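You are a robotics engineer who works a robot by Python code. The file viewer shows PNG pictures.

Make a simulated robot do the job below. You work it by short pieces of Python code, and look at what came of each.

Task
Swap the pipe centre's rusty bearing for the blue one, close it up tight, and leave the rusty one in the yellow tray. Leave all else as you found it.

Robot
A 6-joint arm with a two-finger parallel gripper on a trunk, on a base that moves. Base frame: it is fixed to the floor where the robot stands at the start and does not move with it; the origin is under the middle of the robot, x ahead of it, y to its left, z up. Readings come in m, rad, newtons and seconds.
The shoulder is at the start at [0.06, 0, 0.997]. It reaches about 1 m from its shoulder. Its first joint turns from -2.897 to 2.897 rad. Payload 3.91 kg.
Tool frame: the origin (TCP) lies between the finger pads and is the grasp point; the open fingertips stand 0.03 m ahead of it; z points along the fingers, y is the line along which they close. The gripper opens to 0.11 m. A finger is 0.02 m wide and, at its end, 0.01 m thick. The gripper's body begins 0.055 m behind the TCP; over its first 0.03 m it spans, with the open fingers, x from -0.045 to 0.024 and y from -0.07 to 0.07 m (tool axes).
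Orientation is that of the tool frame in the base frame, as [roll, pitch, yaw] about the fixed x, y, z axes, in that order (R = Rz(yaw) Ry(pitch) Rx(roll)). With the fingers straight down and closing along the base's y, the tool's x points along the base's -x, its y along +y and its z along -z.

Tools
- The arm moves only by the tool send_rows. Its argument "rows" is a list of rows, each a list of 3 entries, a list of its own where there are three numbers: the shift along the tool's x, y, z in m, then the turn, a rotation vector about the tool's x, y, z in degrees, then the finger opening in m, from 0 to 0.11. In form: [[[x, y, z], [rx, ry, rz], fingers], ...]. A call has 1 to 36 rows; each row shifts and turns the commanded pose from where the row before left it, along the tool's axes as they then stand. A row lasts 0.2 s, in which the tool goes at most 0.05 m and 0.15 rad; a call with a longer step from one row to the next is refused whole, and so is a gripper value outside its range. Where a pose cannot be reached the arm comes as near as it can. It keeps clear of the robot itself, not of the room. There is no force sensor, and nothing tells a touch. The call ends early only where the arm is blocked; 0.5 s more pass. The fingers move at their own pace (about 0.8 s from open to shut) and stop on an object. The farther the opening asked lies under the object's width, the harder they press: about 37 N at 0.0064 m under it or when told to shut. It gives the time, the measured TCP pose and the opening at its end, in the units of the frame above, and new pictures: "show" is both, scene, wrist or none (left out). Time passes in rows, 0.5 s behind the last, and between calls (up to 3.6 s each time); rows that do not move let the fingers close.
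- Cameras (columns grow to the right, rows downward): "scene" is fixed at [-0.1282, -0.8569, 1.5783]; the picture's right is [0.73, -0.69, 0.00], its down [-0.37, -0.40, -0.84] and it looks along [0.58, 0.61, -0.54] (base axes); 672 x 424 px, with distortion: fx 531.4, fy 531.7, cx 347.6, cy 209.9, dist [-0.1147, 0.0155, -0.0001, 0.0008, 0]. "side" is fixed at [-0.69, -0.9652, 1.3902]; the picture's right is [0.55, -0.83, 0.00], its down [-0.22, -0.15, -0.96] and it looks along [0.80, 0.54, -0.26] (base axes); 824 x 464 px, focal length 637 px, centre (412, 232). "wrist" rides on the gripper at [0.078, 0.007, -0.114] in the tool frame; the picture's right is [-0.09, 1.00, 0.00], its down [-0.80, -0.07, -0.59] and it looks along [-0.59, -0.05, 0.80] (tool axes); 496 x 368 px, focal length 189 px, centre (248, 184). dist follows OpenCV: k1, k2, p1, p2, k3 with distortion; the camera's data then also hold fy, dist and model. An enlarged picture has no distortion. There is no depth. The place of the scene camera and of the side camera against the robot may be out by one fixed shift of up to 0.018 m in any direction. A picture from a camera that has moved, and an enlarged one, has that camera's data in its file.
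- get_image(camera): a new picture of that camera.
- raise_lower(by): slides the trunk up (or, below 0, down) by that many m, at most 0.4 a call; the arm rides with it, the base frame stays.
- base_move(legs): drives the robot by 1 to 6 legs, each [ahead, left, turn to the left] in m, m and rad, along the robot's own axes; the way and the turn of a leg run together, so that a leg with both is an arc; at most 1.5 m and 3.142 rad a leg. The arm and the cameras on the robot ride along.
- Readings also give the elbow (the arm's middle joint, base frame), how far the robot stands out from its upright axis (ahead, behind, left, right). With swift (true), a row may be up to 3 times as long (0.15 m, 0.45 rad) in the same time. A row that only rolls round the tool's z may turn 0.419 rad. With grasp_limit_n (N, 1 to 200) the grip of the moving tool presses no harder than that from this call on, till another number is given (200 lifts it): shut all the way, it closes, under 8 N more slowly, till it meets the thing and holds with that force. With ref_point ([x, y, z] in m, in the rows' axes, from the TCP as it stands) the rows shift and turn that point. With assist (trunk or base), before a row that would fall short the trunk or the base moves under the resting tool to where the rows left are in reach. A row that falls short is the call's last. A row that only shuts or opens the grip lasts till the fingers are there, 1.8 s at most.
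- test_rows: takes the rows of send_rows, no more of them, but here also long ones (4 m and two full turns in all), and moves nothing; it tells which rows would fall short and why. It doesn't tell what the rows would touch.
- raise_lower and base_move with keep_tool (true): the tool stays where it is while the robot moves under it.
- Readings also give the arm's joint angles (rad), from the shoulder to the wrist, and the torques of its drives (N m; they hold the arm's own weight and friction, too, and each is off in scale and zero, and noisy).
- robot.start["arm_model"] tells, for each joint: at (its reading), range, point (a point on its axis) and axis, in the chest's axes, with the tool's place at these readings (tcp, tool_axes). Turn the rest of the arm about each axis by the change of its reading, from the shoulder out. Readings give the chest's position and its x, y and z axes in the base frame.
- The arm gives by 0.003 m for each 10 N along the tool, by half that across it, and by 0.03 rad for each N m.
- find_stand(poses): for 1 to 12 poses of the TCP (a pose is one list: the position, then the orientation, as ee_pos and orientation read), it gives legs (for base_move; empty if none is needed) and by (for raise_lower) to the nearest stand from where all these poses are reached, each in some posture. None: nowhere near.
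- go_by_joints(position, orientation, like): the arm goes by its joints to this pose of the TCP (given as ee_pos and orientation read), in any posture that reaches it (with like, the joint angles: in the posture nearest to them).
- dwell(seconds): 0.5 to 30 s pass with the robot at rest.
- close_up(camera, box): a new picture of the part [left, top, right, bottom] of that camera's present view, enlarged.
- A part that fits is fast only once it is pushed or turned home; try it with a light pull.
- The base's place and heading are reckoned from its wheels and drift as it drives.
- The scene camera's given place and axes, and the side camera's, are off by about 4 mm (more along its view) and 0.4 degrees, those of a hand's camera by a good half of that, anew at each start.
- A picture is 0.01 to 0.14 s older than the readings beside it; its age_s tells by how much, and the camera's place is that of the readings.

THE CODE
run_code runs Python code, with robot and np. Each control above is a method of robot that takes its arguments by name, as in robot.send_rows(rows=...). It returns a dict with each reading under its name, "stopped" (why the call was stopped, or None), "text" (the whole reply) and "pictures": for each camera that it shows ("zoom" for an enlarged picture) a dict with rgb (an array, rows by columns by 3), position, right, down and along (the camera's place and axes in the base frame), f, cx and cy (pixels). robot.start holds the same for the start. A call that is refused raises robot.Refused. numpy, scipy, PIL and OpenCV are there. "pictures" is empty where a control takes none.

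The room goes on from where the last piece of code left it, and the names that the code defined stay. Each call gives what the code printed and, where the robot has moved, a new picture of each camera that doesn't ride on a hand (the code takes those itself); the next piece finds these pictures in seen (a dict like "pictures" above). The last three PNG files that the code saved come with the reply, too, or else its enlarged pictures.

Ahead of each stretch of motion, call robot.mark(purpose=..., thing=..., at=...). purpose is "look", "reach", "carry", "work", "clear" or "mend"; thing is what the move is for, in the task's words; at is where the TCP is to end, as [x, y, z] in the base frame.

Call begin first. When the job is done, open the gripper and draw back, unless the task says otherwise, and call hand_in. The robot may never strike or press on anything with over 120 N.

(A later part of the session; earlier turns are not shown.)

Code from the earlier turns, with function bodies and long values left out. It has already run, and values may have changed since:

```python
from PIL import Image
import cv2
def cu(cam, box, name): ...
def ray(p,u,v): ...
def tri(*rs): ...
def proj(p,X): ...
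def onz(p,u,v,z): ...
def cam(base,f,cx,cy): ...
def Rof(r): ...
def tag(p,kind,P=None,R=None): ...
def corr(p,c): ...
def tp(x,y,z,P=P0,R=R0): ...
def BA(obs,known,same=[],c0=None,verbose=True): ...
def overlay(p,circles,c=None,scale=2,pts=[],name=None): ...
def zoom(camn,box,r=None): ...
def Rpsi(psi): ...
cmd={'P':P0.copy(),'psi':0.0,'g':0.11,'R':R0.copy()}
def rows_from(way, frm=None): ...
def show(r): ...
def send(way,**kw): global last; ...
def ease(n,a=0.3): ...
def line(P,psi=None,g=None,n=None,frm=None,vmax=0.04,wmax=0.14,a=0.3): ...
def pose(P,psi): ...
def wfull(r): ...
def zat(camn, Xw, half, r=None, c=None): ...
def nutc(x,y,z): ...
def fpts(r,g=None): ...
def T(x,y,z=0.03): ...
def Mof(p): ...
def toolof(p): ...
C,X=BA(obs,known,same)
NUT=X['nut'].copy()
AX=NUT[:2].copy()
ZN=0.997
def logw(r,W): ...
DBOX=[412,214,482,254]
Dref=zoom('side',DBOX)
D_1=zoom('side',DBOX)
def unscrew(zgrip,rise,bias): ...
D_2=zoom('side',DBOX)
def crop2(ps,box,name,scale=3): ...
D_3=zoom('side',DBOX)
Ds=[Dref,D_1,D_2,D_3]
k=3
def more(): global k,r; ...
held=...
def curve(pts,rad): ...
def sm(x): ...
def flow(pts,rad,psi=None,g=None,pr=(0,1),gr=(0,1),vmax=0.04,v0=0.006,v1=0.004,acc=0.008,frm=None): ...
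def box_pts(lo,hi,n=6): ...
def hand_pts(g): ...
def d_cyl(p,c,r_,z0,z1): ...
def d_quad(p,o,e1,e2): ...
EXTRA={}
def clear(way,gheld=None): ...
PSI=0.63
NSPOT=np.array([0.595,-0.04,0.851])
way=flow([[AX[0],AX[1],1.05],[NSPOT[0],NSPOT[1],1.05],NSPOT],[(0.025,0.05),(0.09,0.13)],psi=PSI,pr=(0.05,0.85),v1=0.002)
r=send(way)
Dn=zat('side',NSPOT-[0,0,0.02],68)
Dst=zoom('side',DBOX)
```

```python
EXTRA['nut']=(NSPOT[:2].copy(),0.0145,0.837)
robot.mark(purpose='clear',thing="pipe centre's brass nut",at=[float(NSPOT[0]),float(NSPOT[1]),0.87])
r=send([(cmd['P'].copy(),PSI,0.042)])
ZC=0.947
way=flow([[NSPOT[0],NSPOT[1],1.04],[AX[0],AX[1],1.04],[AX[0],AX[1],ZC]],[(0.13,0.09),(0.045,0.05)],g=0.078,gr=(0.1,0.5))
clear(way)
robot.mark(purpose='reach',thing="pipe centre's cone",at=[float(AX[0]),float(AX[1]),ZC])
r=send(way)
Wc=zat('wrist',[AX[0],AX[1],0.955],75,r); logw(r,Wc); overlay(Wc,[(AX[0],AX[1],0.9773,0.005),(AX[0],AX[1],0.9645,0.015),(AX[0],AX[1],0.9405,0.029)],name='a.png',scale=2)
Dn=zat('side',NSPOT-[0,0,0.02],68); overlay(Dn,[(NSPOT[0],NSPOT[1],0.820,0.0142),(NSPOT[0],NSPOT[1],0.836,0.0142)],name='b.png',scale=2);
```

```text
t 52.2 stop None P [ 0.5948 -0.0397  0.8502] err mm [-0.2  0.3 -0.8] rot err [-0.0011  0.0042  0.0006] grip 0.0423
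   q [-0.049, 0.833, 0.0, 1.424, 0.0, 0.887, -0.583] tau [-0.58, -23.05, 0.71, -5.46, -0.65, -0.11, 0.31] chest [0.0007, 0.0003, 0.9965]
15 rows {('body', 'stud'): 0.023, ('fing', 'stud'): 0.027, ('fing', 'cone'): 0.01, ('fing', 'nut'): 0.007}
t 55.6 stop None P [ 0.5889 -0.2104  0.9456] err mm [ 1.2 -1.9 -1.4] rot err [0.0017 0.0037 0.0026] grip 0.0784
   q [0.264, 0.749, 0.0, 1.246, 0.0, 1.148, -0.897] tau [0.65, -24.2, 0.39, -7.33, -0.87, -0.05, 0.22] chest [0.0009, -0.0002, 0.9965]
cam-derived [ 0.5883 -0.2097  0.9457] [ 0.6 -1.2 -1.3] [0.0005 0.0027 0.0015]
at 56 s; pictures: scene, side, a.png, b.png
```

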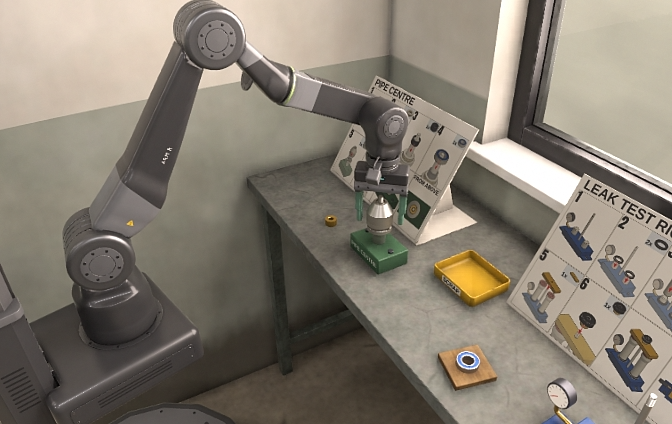

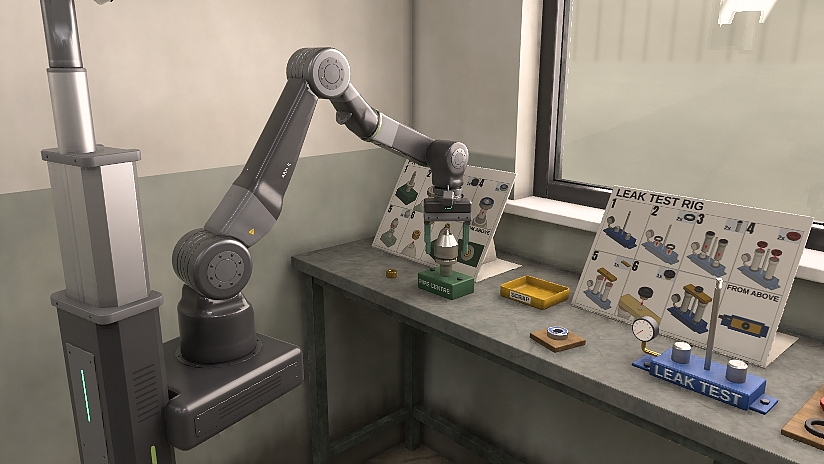

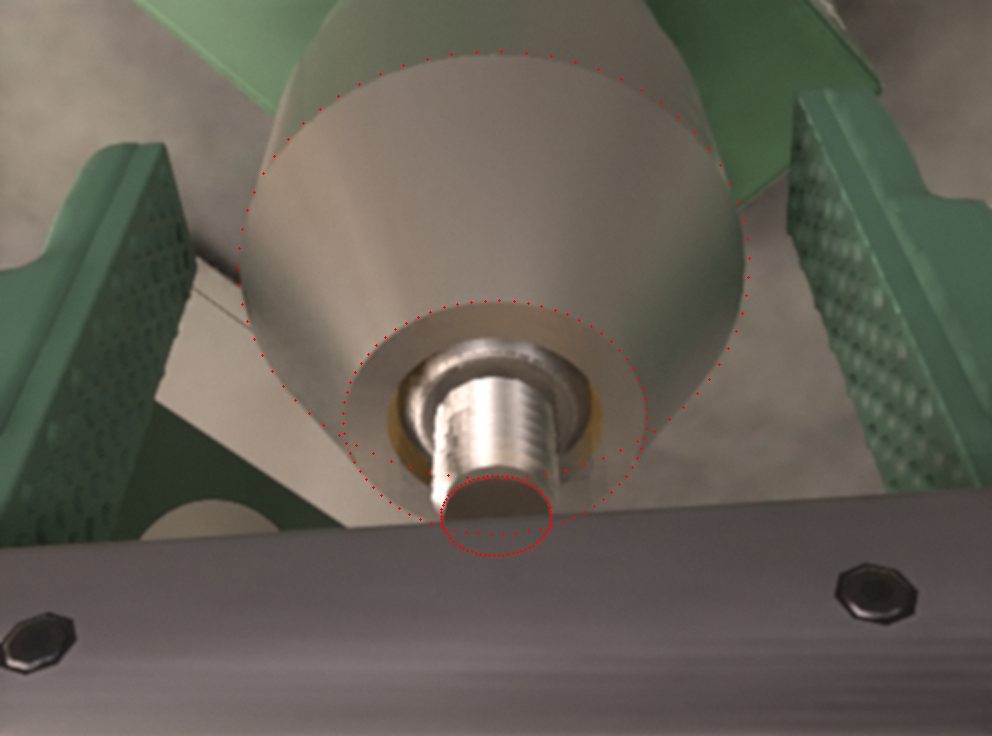

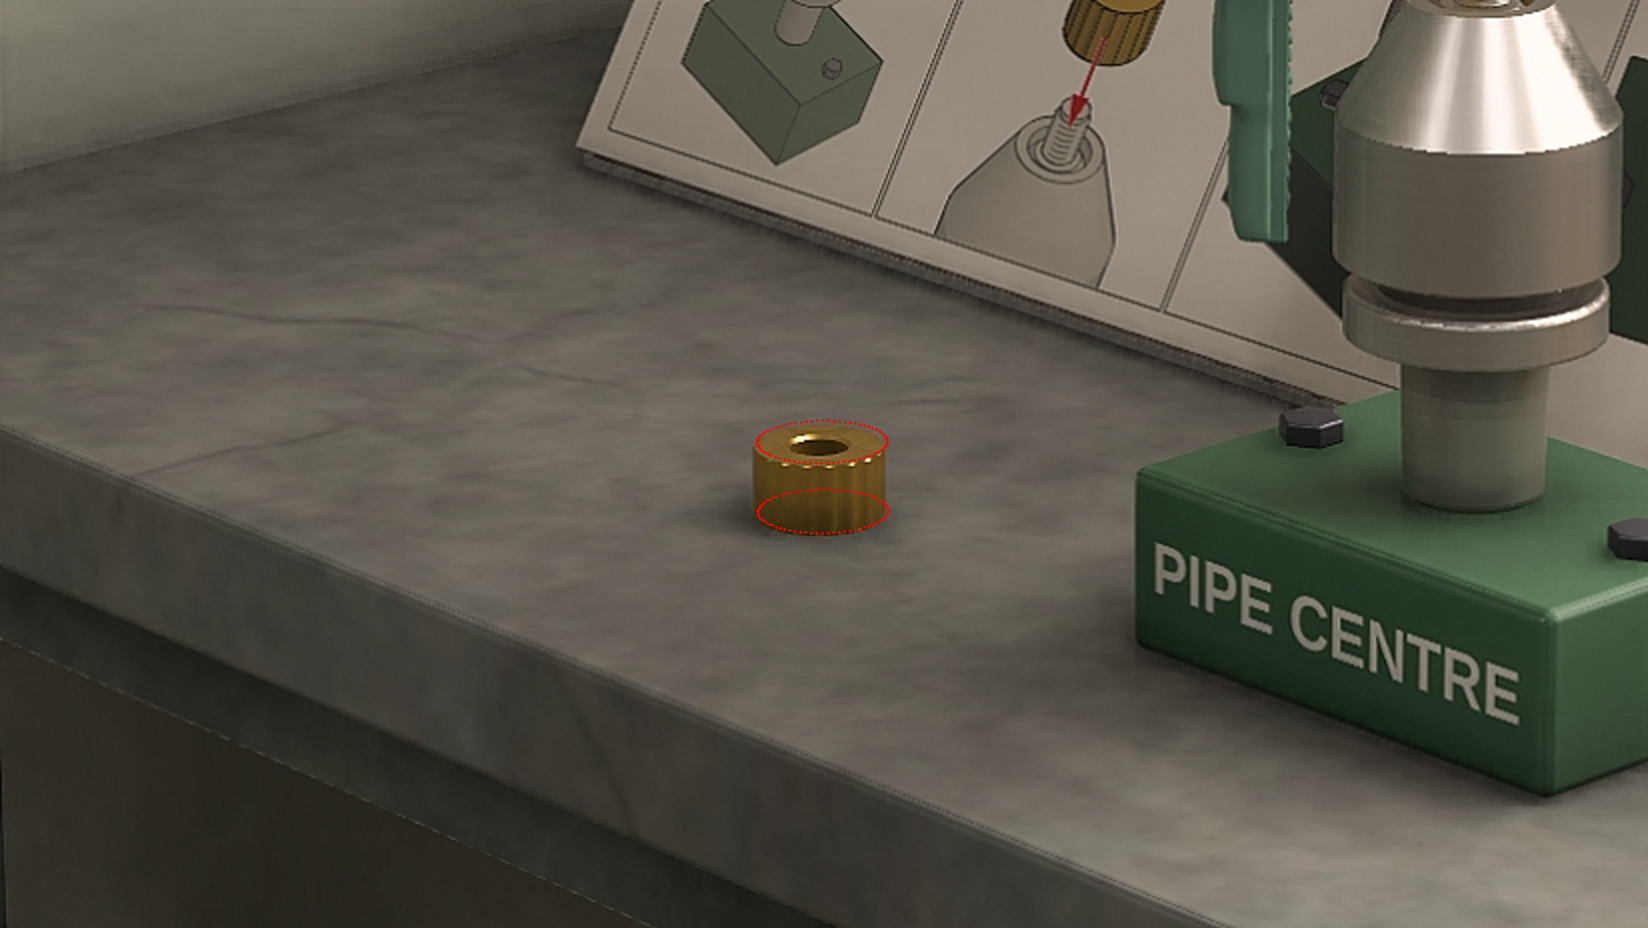

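```python
r=send([(cmd['P'].copy(),PSI,0.0)])
rc=r
if 0.054<r['grip_width']<0.061:
    robot.mark(purpose='carry',thing="pipe centre's cone",at=[0.505,-0.35,0.856])
    r=send(flow([[AX[0],AX[1],1.03]],[],vmax=0.016,v0=0.002,acc=0.002,v1=0.006))
Dc=zat('side',[AX[0],AX[1],0.965],90); overlay(Dc,[],name='a.png',scale=2)
Sc=zat('scene',[AX[0],AX[1],0.95],56); overlay(Sc,[],name='b.png',scale=2);
```

```text
t 56.8 stop None P [ 0.5891 -0.2102  0.9468] err mm [ 1.4 -1.7 -0.2] rot err [0.0001 0.0026 0.0006] grip 0.0578
   q [0.264, 0.747, 0.0, 1.248, -0.002, 1.148, -0.895] tau [0.41, -24.32, 0.43, -7.65, -0.93, -0.09, 0.18] chest [0.0008, -0.0002, 0.9965]
t 59.5 stop None P [ 0.5873 -0.2103  1.0294] err mm [-0.4 -1.8 -0.6] rot err [0.0007 0.0017 0.0016] grip 0.0578
   q [0.262, 0.658, 0.0, 1.143, -0.002, 1.339, -0.894] tau [0.69, -25.31, 0.12, -9.39, -1.32, -0.05, 0.16] chest [0.0011, -0.0003, 0.9965]
at 59 s; pictures: scene, side, a.png, b.png
```

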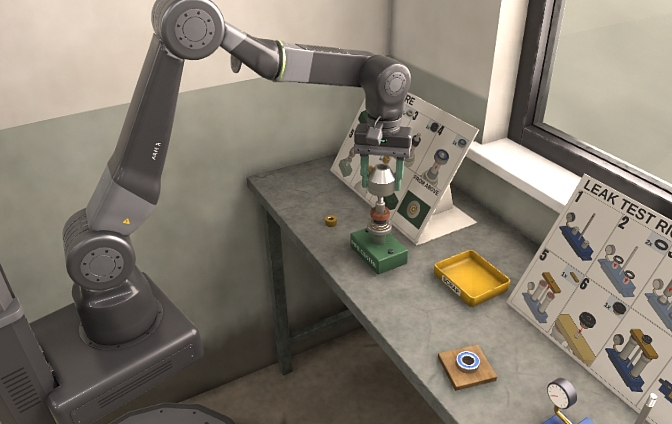

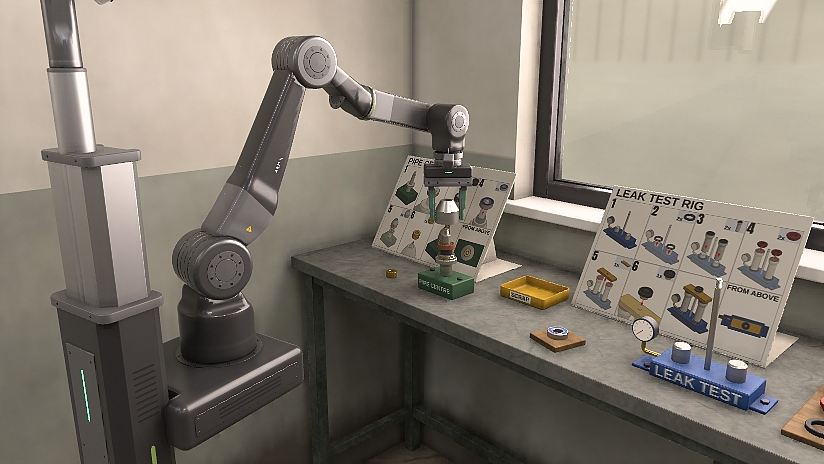

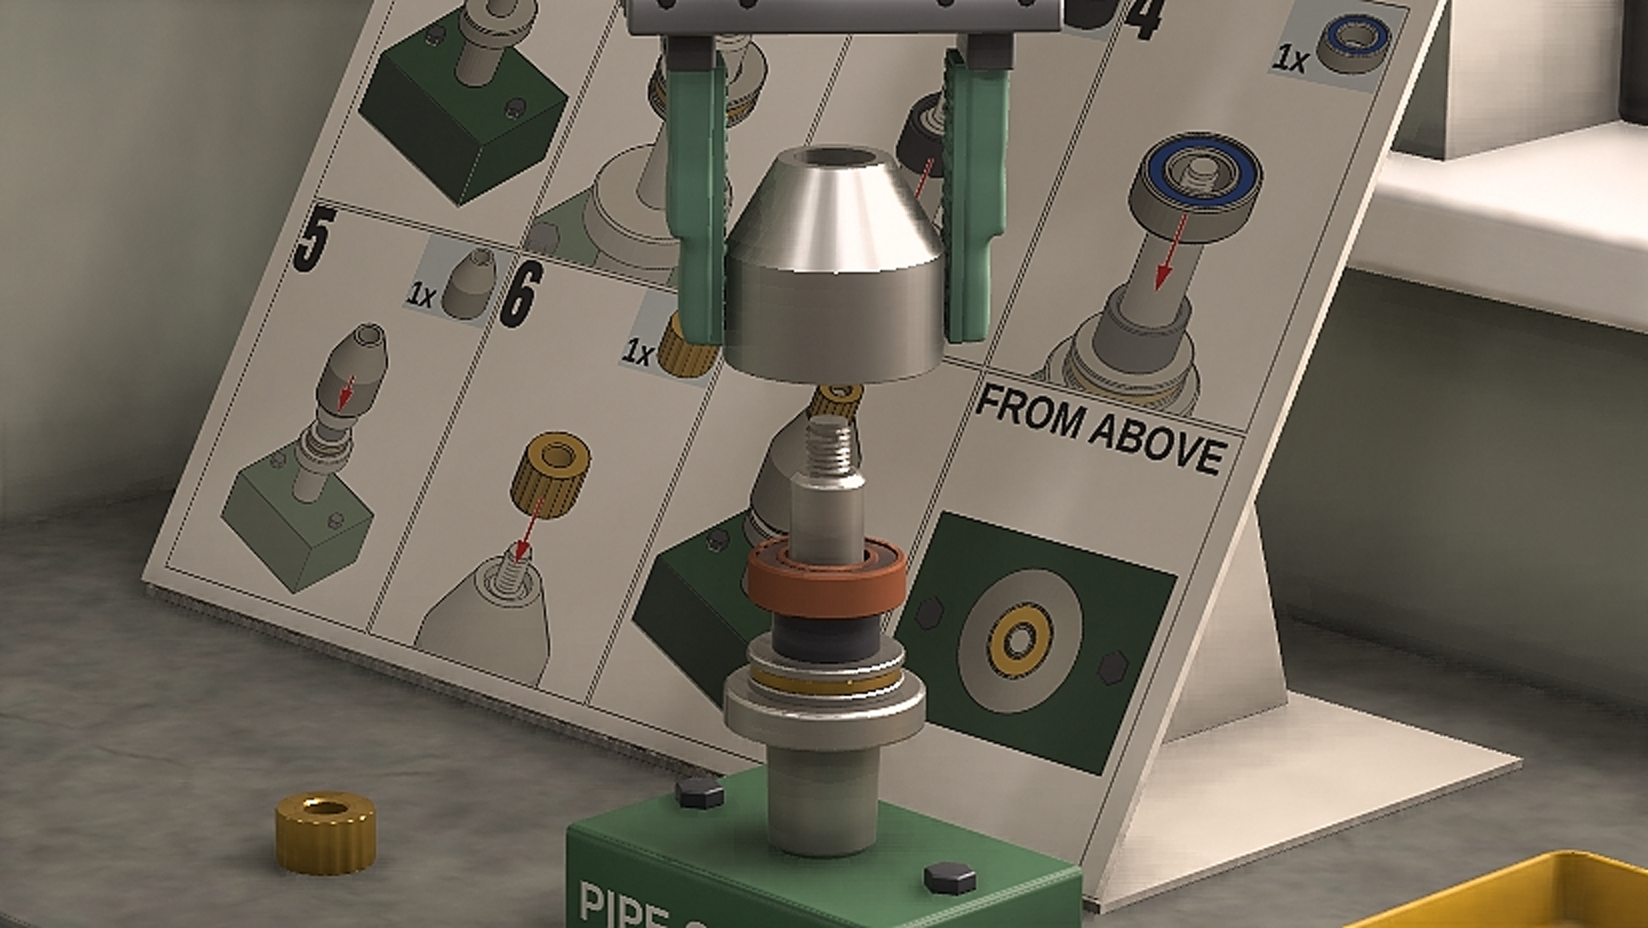

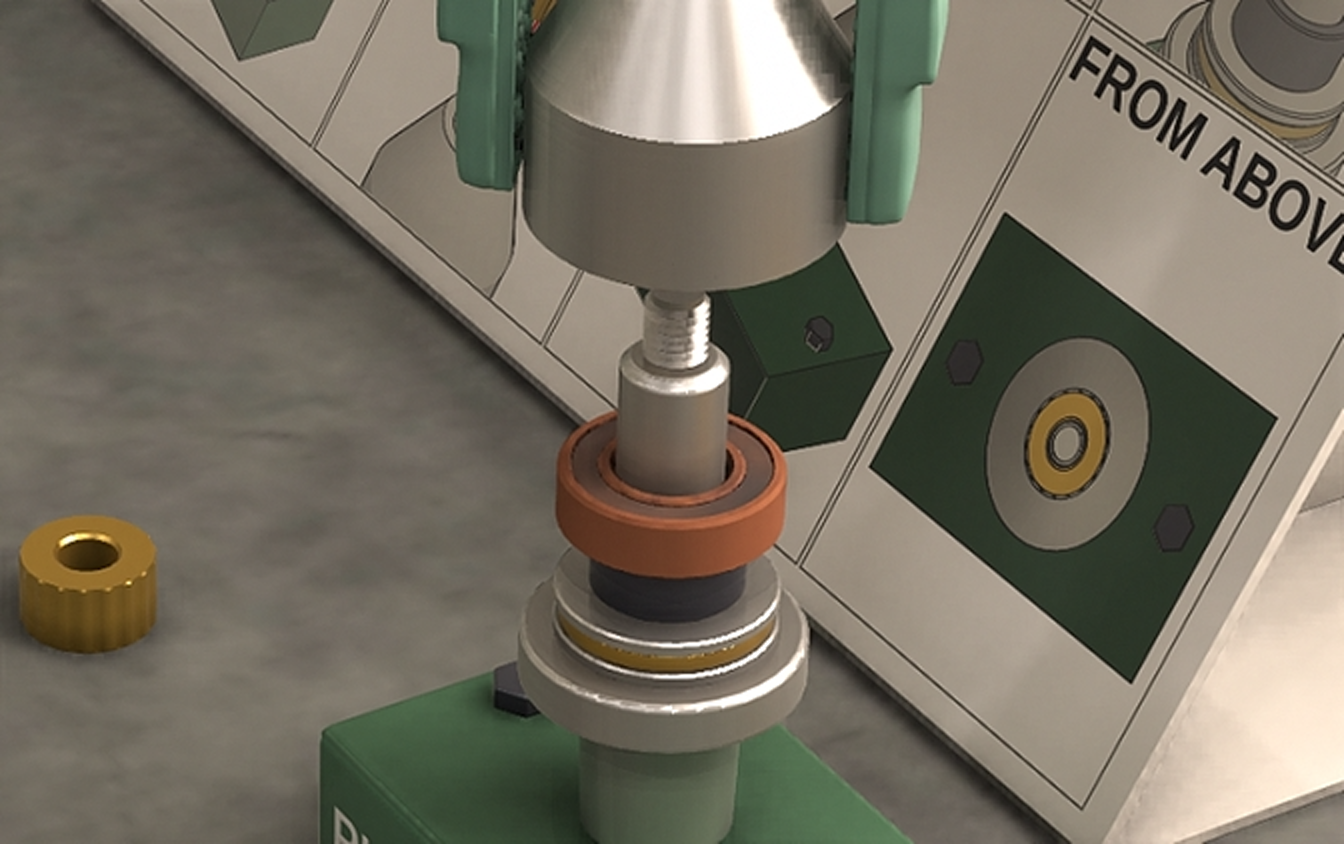

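```python
DBOX2=[412,226,482,266]
Drust=zoom('side',DBOX2)
overlay(Drust,[(AX[0],AX[1],0.9773,0.005),(AX[0],AX[1],0.962,0.01),(AX[0],AX[1],0.941,0.021),(AX[0],AX[1],0.929,0.021),(AX[0],AX[1],0.9145,0.02)],name='a.png',scale=2)
Dcone=zat('side',[AX[0],AX[1],1.015],35)
overlay(Dcone,[(AX[0],AX[1],0.9645+0.083,0.015),(AX[0],AX[1],0.9405+0.083,0.029),(AX[0],AX[1],0.9115+0.083,0.029)],name='b.png',scale=2)
Wcone=zat('wrist',[AX[0],AX[1],1.03],75,r); logw(r,Wcone); overlay(Wcone,[(AX[0],AX[1],0.9645+0.083,0.015),(AX[0],AX[1],0.9405+0.083,0.029)],name='c.png',scale=2);
```

```text
cam-derived [ 0.5887 -0.2096  1.0298] [ 1.  -1.  -0.2] [0.0006 0.0004 0.0018]
at 59 s; pictures: a.png, b.png, c.png
```

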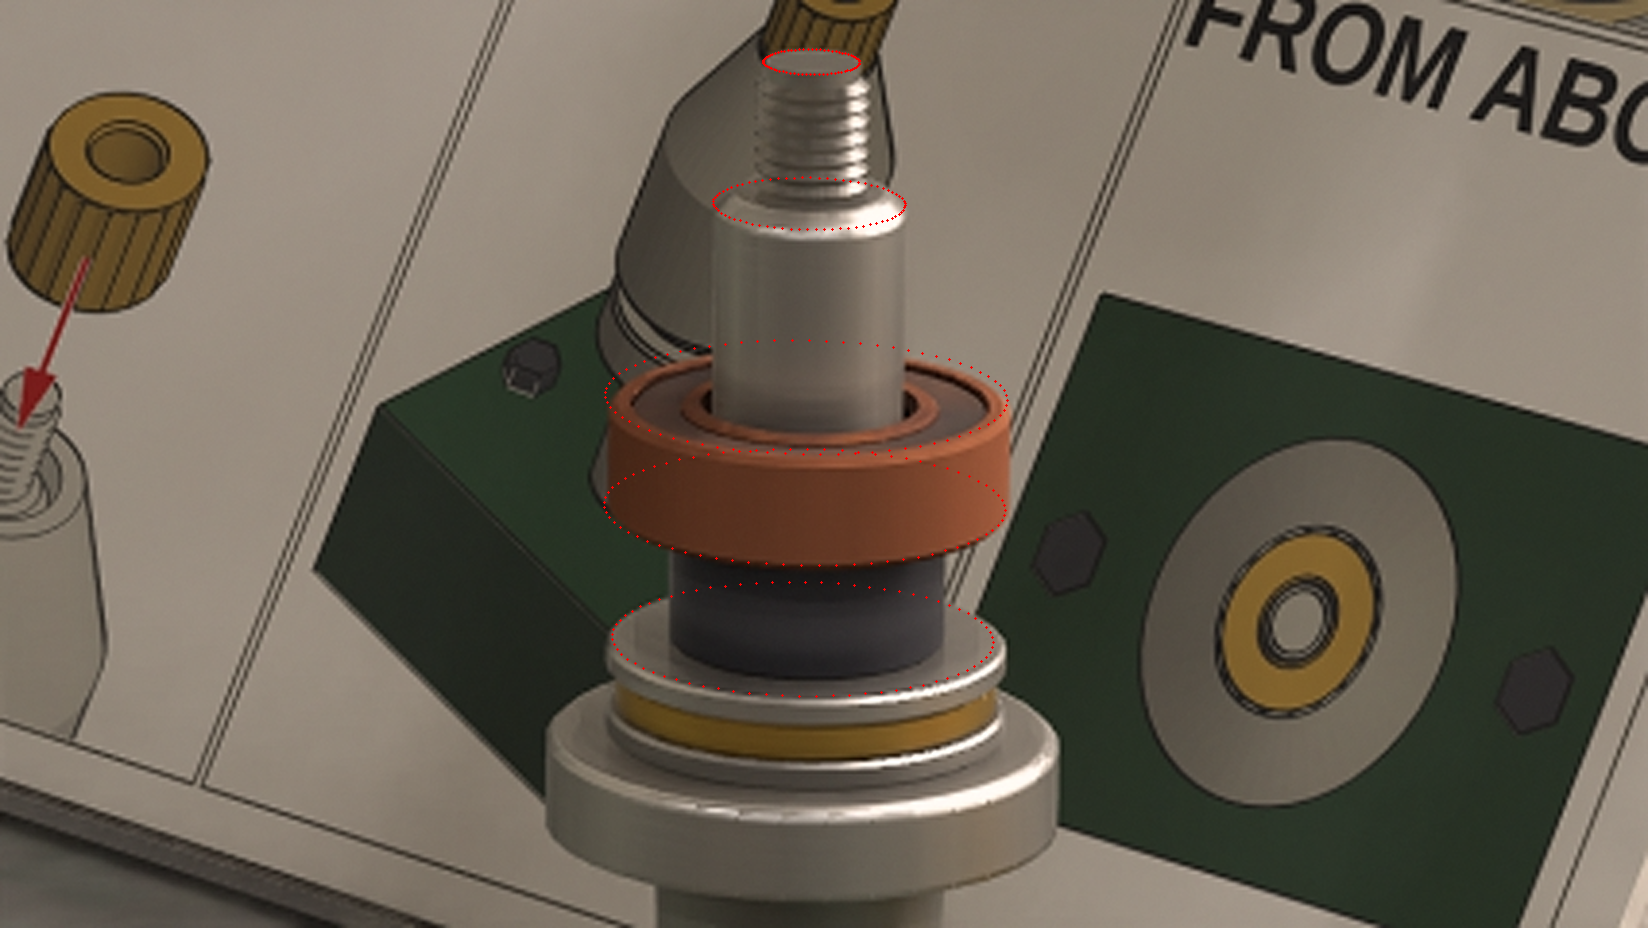

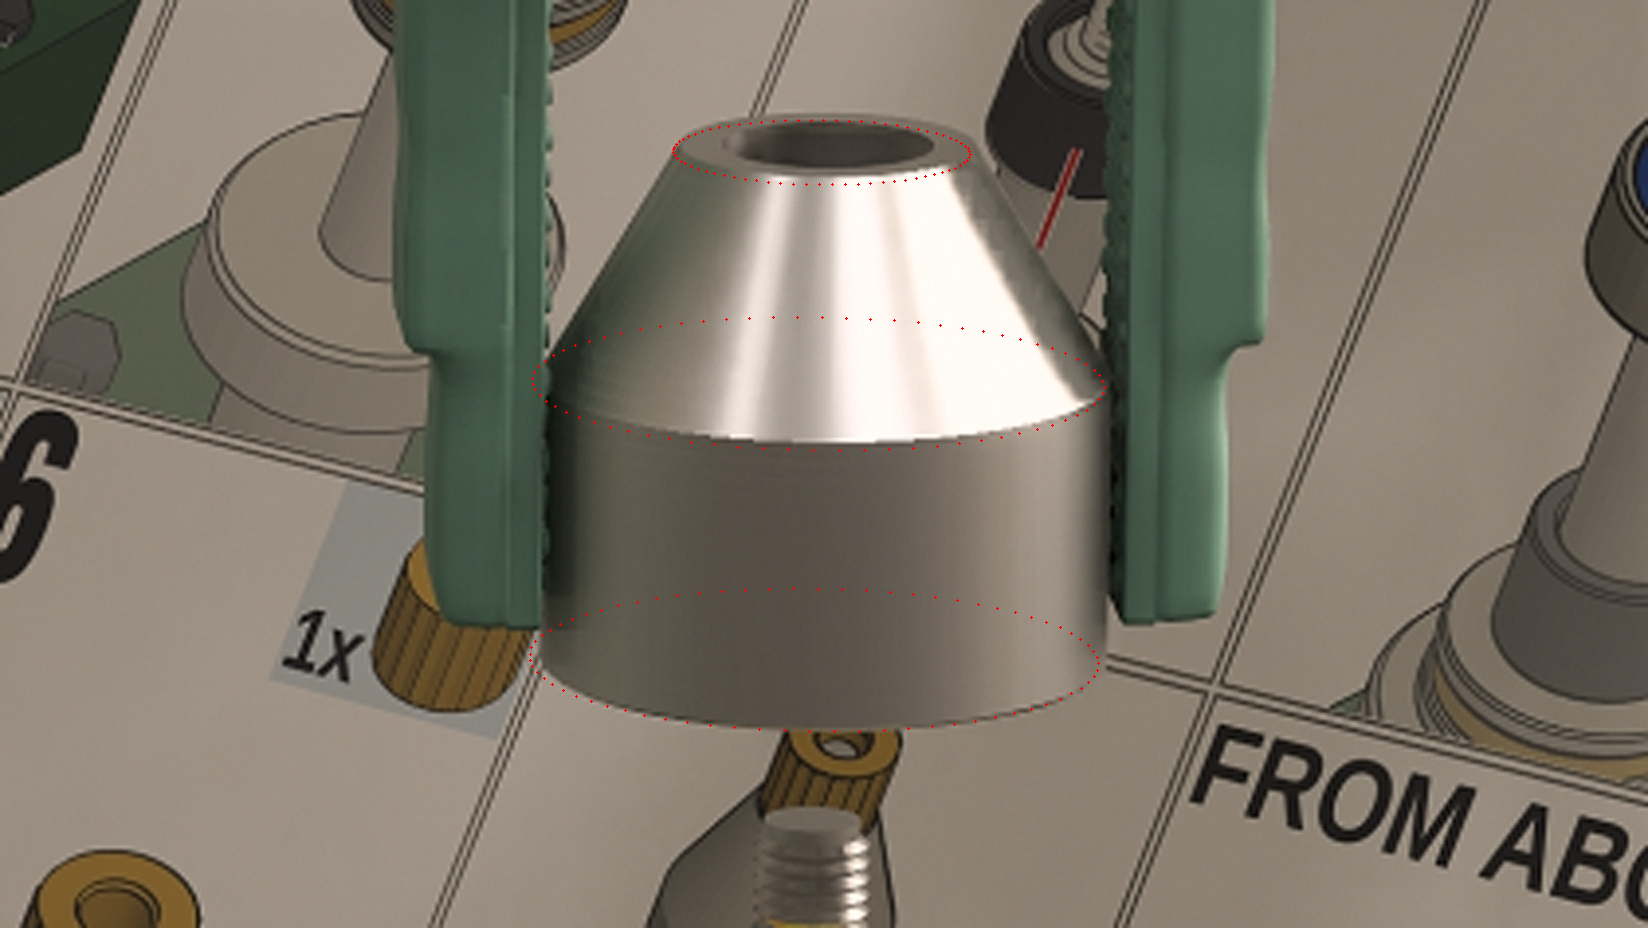

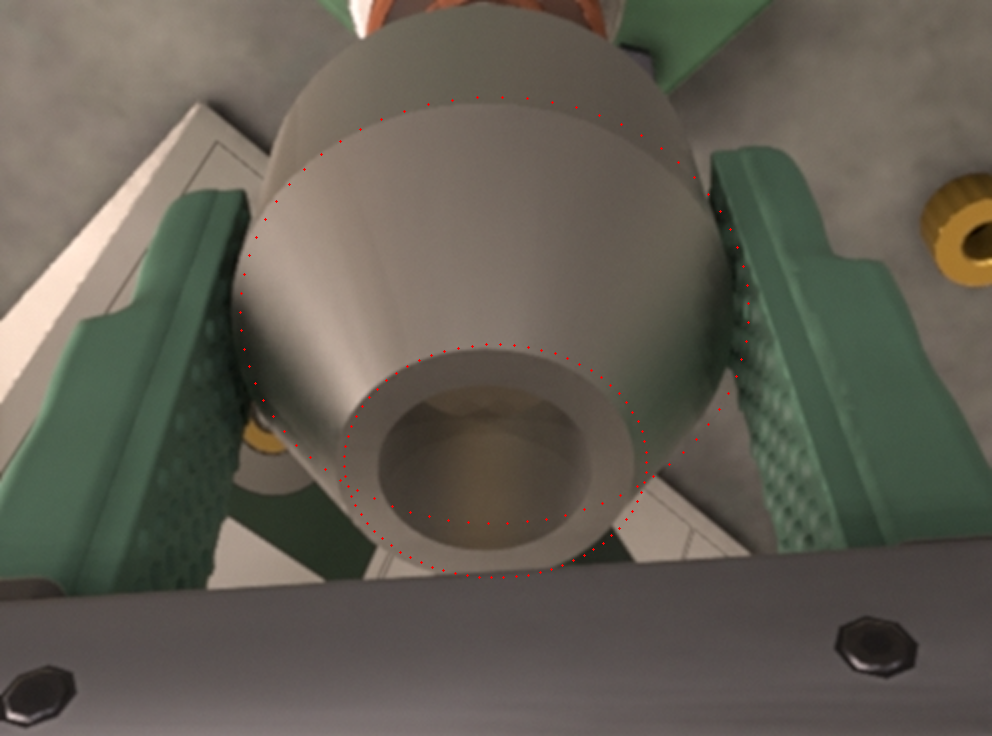

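```python
CSPOT=np.array([0.505,-0.35,0.8555])
way=flow([[CSPOT[0],CSPOT[1],1.03],CSPOT],[(0.10,0.13)],v1=0.002)
clear(way,0.058)
r=send(way)
Dn=zat('side',CSPOT-[0,0,0.01],50); overlay(Dn,[(CSPOT[0],CSPOT[1],0.820,0.029),(CSPOT[0],CSPOT[1],0.8495,0.029),(CSPOT[0],CSPOT[1],0.8735,0.015)],name='a.png',scale=2);
Wn=zat('wrist',CSPOT,75,r); logw(r,Wn); overlay(Wn,[(CSPOT[0],CSPOT[1],0.820,0.029),(CSPOT[0],CSPOT[1],0.8495,0.029),(CSPOT[0],CSPOT[1],0.8735,0.015)],name='b.png',scale=2);
```

```text
13 rows {('fing', 'stud'): 0.024}
t 62.3 stop None P [ 0.5047 -0.351   0.856 ] err mm [-0.3 -1.   0.5] rot err [0.0015 0.0023 0.0016] grip 0.0578
   q [0.552, 0.871, 0.0, 1.319, -0.002, 0.951, -1.183] tau [0.26, -28.12, 0.5, -7.49, -1.21, -0.17, 0.34] chest [0.0013, -0.0015, 0.9969]
cam-derived [ 0.5047 -0.3504  0.8548] [-0.3 -0.4 -0.7] [-0.0007  0.0013  0.0022]
at 62 s; pictures: scene, side, a.png, b.png
```

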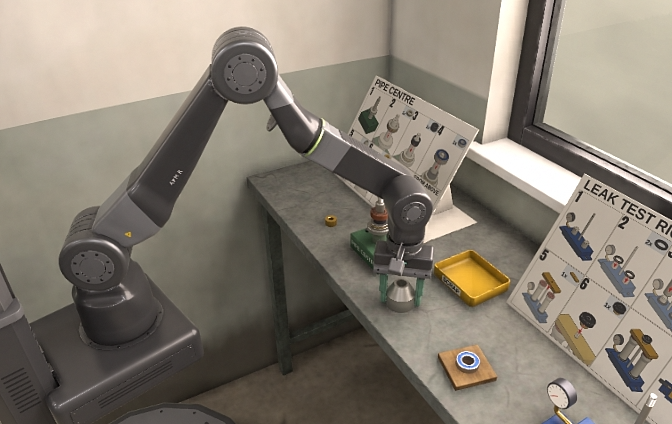

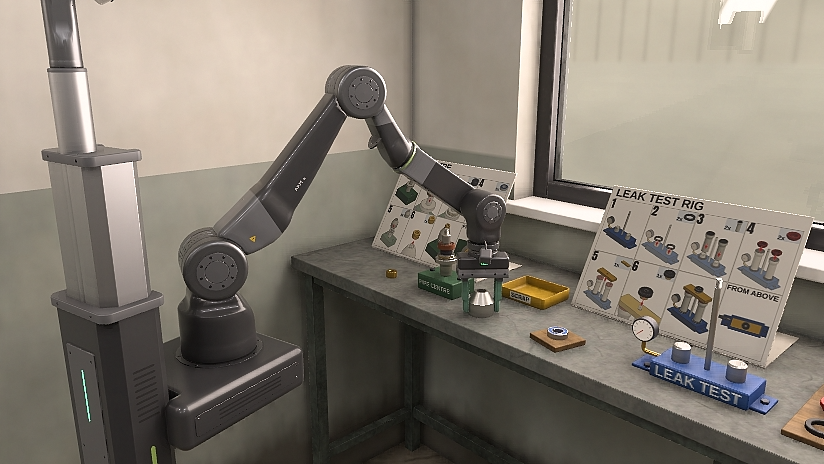

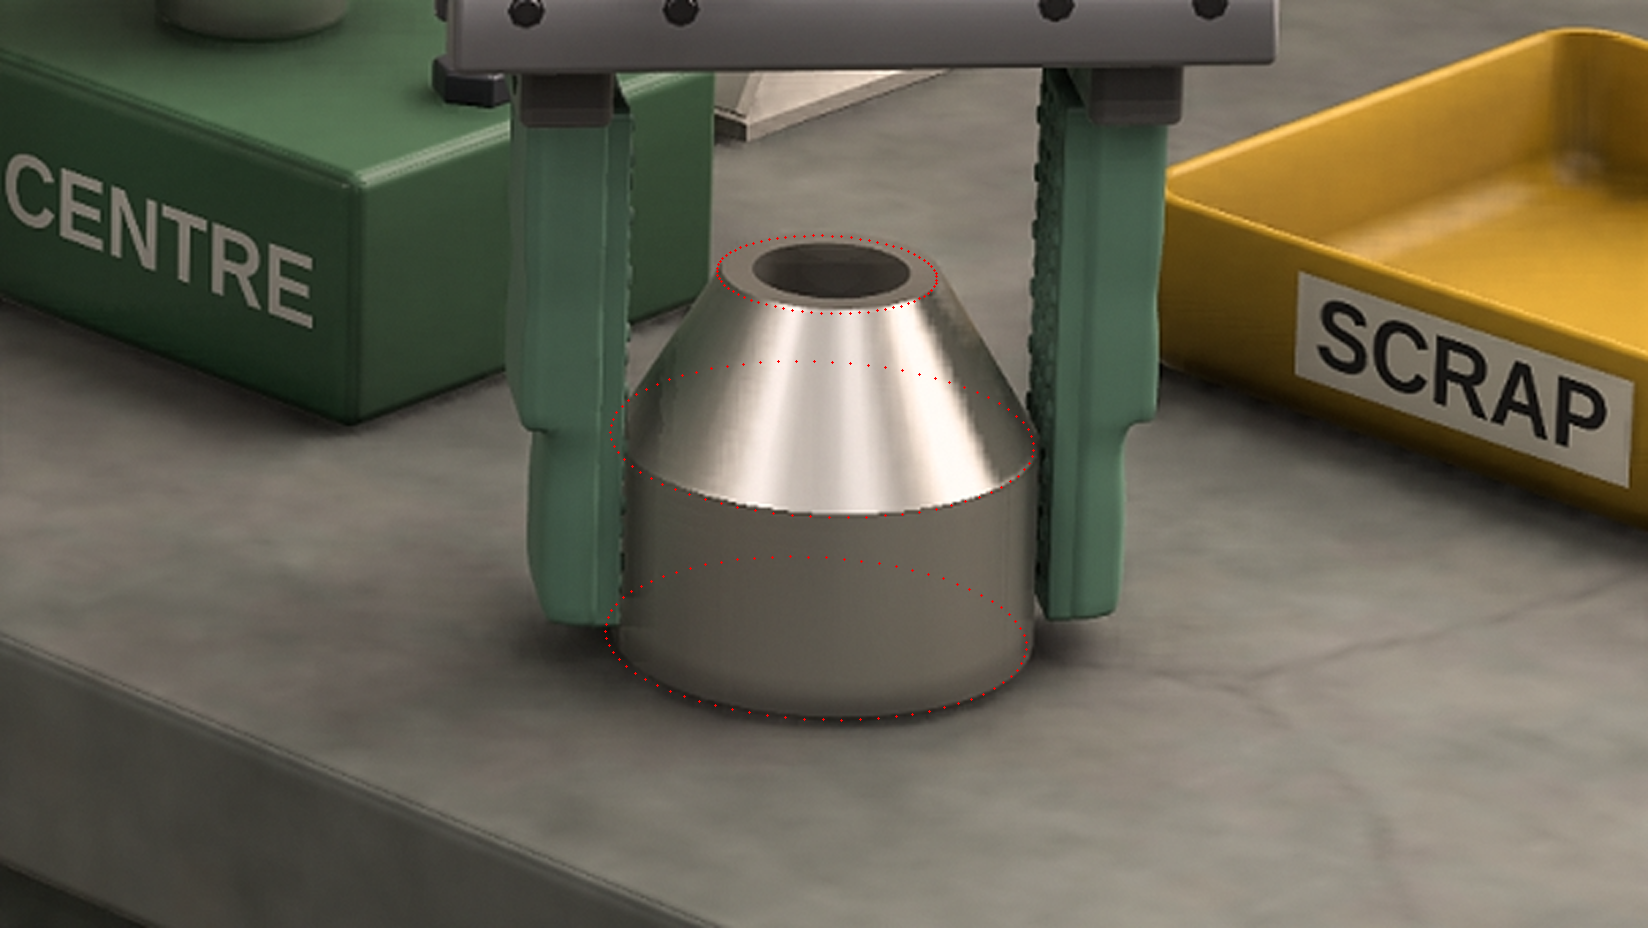

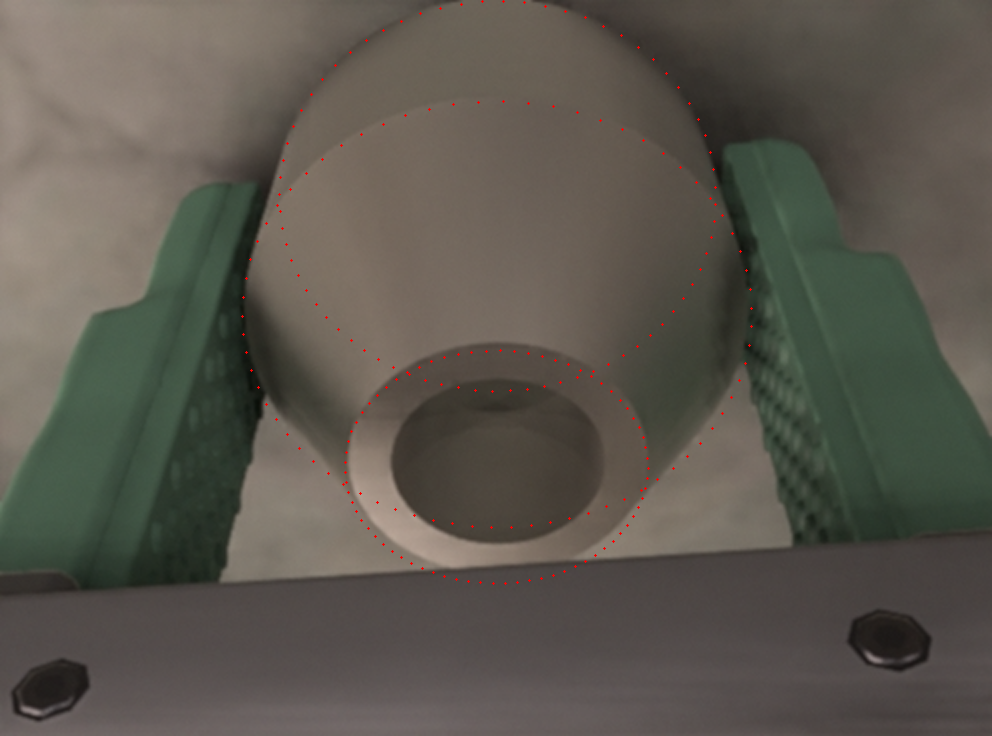

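```python
EXTRA['conespot']=(CSPOT[:2].copy(),0.029,0.874)
robot.mark(purpose='clear',thing="pipe centre's cone",at=[float(CSPOT[0]),float(CSPOT[1]),0.92])
r=send([(cmd['P'].copy(),PSI,0.074)])
ZB=0.9598
way=flow([[CSPOT[0],CSPOT[1],1.035],[AX[0],AX[1],1.035],[AX[0],AX[1],ZB]],[(0.12,0.09),(0.04,0.04)],g=0.058,gr=(0.3,0.7),v1=0.002)
clear(way)
robot.mark(purpose='reach',thing="rusty bearing",at=[float(AX[0]),float(AX[1]),ZB])
r=send(way)
def brg(x,y,z): return [(x,y,z,0.021),(x,y,z-0.012,0.021),(x,y,z,0.0105)]
Wr=zat('wrist',[AX[0],AX[1],0.95],60,r); logw(r,Wr); overlay(Wr,brg(AX[0],AX[1],0.9405)+[(AX[0],AX[1],0.9773,0.005)],name='a.png',scale=2)
Dr=zoom('side',DBOX2); overlay(Dr,brg(AX[0],AX[1],0.9405),name='b.png',scale=2);
```

```text
t 62.9 stop None P [ 0.505  -0.3513  0.8561] err mm [ 0.  -1.3  0.6] rot err [0.0015 0.0023 0.0016] grip 0.0744
   q [0.552, 0.873, 0.0, 1.316, -0.002, 0.953, -1.183] tau [0.43, -25.09, 0.21, -5.78, -0.91, -0.12, 0.26] chest [0.001, -0.0013, 0.997]
15 rows {('body', 'stud'): 0.036, ('body', 'conespot'): 0.046, ('fing', 'stud'): 0.018, ('fing', 'cone'): 0.0, ('fing', 'conespot'): 0.008}
t 66.4 stop None P [ 0.5873 -0.2103  0.9602] err mm [-0.4 -1.8  0.4] rot err [0.0015 0.0023 0.0016] grip 0.0583
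   q [0.264, 0.73, 0.0, 1.236, 0.0, 1.178, -0.894] tau [0.49, -23.6, 0.22, -8.07, -0.94, 0.0, 0.27] chest [0.0014, -0.0006, 0.9961]
cam-derived [ 0.5873 -0.2113  0.9601] [-0.4 -2.8  0.3] [0.0022 0.0018 0.0017]
at 66 s; pictures: scene, side, a.png, b.png
```

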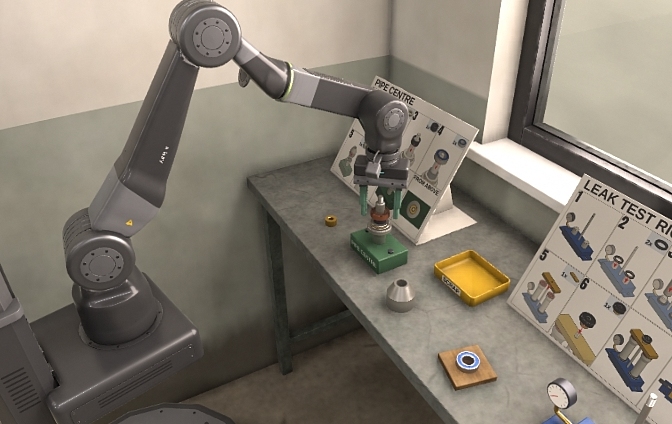

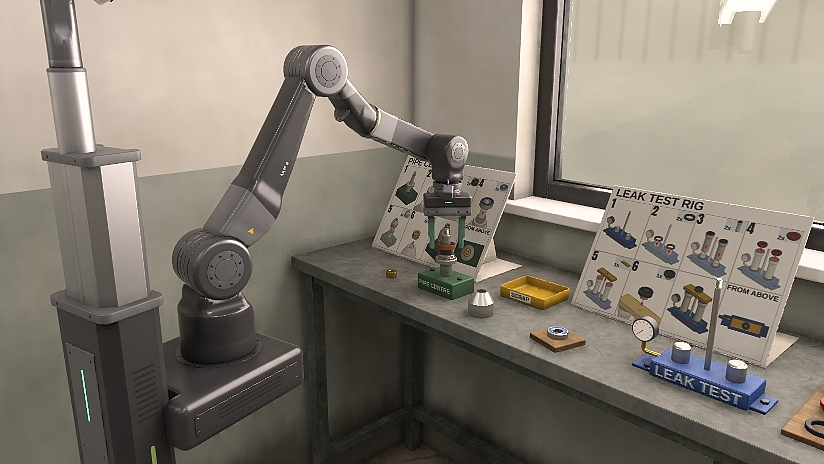

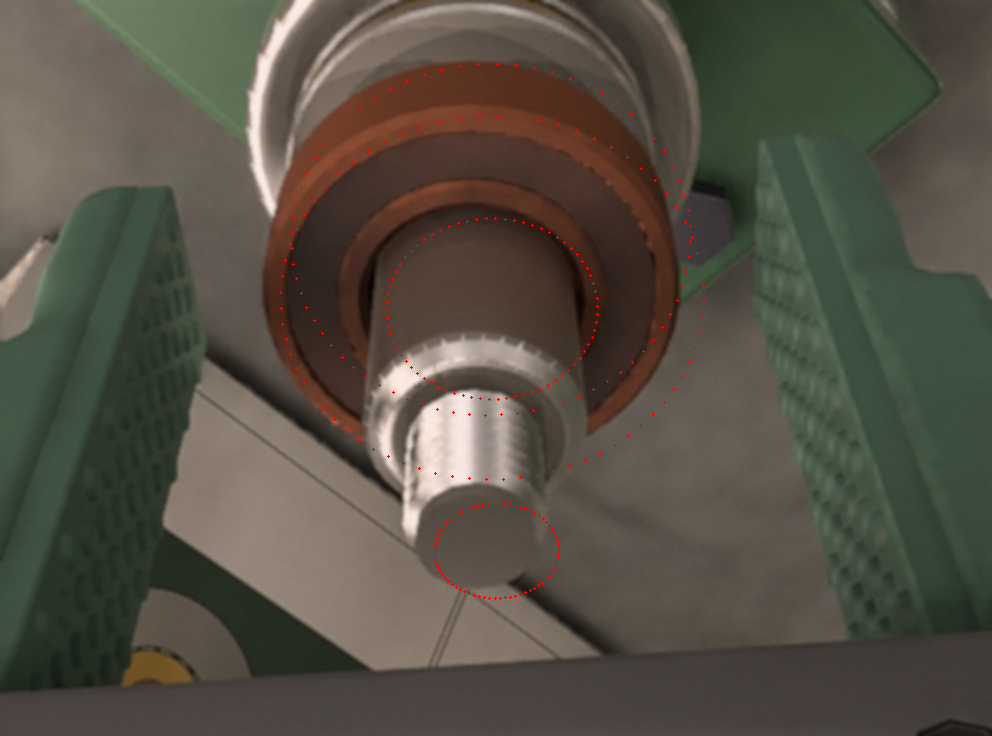

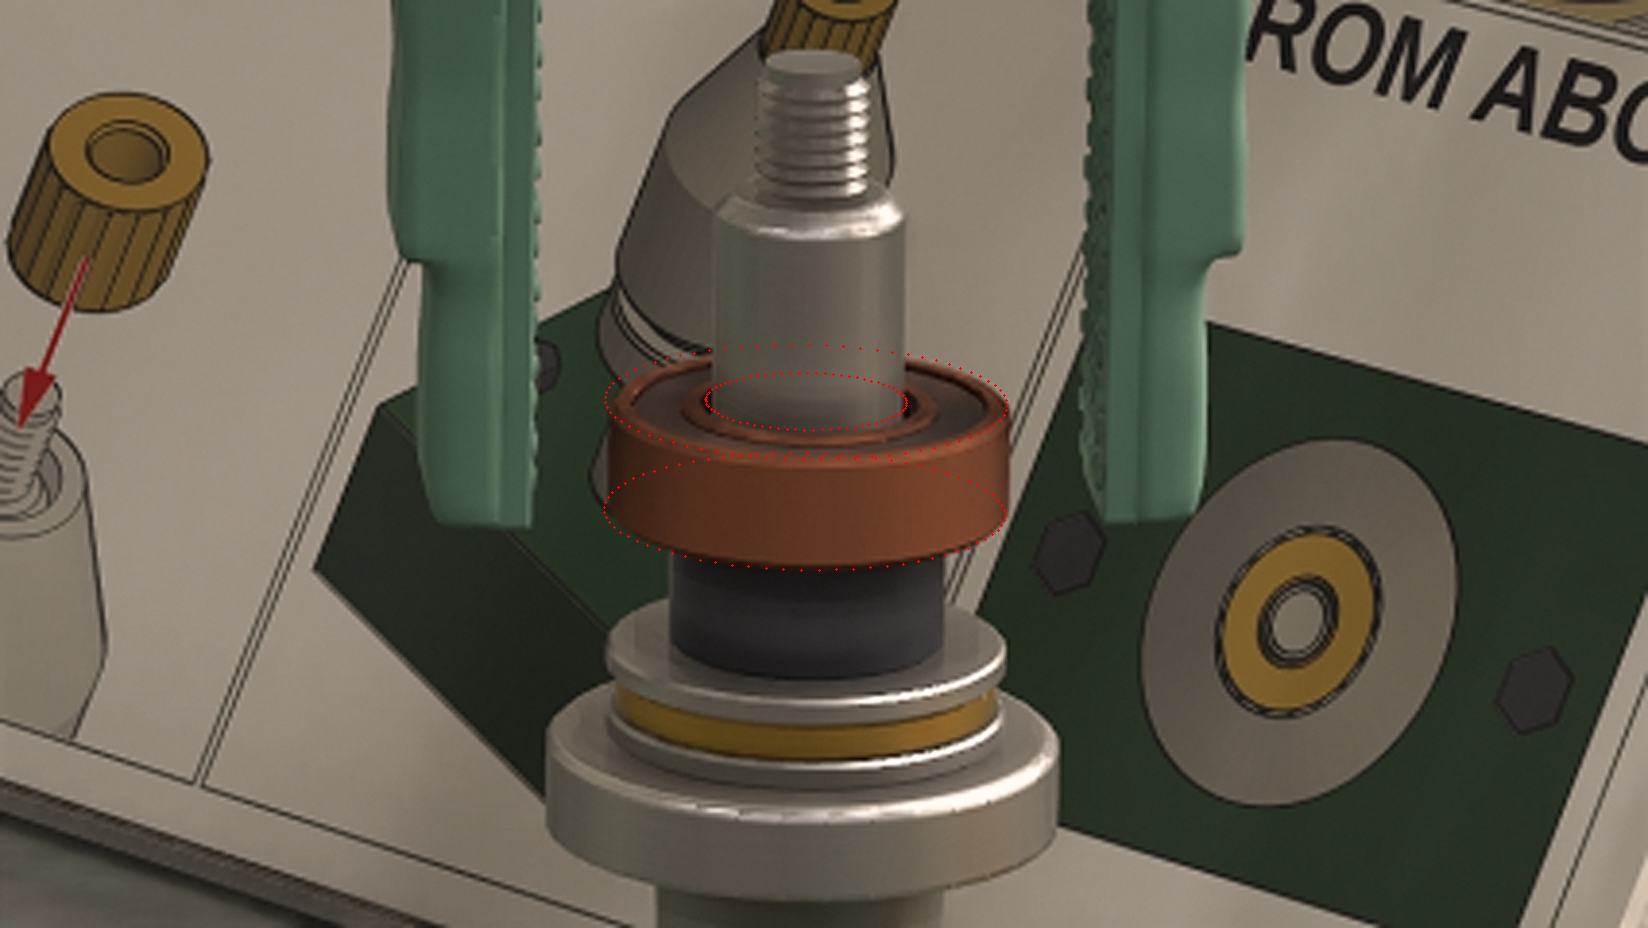

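```python
r=send([(cmd['P'].copy(),PSI,0.0)])
WBOX=[188,140,308,229]
Wr2=zoom('wrist',WBOX,r); logw(r,Wr2)
TRAY=np.array([0.660,-0.405,0.8545])
if 0.038<r['grip_width']<0.045:
    robot.mark(purpose='carry',thing="rusty bearing",at=[float(v) for v in TRAY])
    r=send(flow([[AX[0],AX[1],1.025]],[],vmax=0.014,v0=0.002,acc=0.002,v1=0.006))
Wr3=zoom('wrist',WBOX,r); logw(r,Wr3)
overlay(Wr2,[],name='a.png'); overlay(Wr3,[],name='b.png')
Dc=zat('side',[AX[0],AX[1],0.965],60); overlay(Dc,[],name='c.png',scale=2);
```

```text
t 67.6 stop None P [ 0.5866 -0.2093  0.9592] err mm [-1.1 -0.8 -0.6] rot err [0.0017 0.0037 0.0026] grip 0.0401
   q [0.264, 0.73, 0.0, 1.237, 0.0, 1.178, -0.895] tau [0.69, -23.84, 0.41, -6.99, -1.2, 0.2, 0.3] chest [0.0016, -0.0005, 0.9961]
cam-derived [ 0.587  -0.2095  0.9593] [-0.7 -0.9 -0.5] [0.0036 0.0027 0.0017]
t 69.9 stop None P [ 0.5875 -0.2092  1.0252] err mm [-0.2 -0.7  0.2] rot err [0.0011 0.0045 0.0026] grip 0.0401
   q [0.262, 0.661, 0.0, 1.152, 0.0, 1.332, -0.894] tau [-0.55, -23.33, 0.34, -8.1, -1.07, 0.03, 0.29] chest [0.0013, -0.0006, 0.9961]
cam-derived [ 0.5879 -0.2092  1.0239] [ 0.2 -0.7 -1.1] [0.002  0.0034 0.0001]
at 70 s; pictures: scene, side, a.png, b.png, c.png
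```

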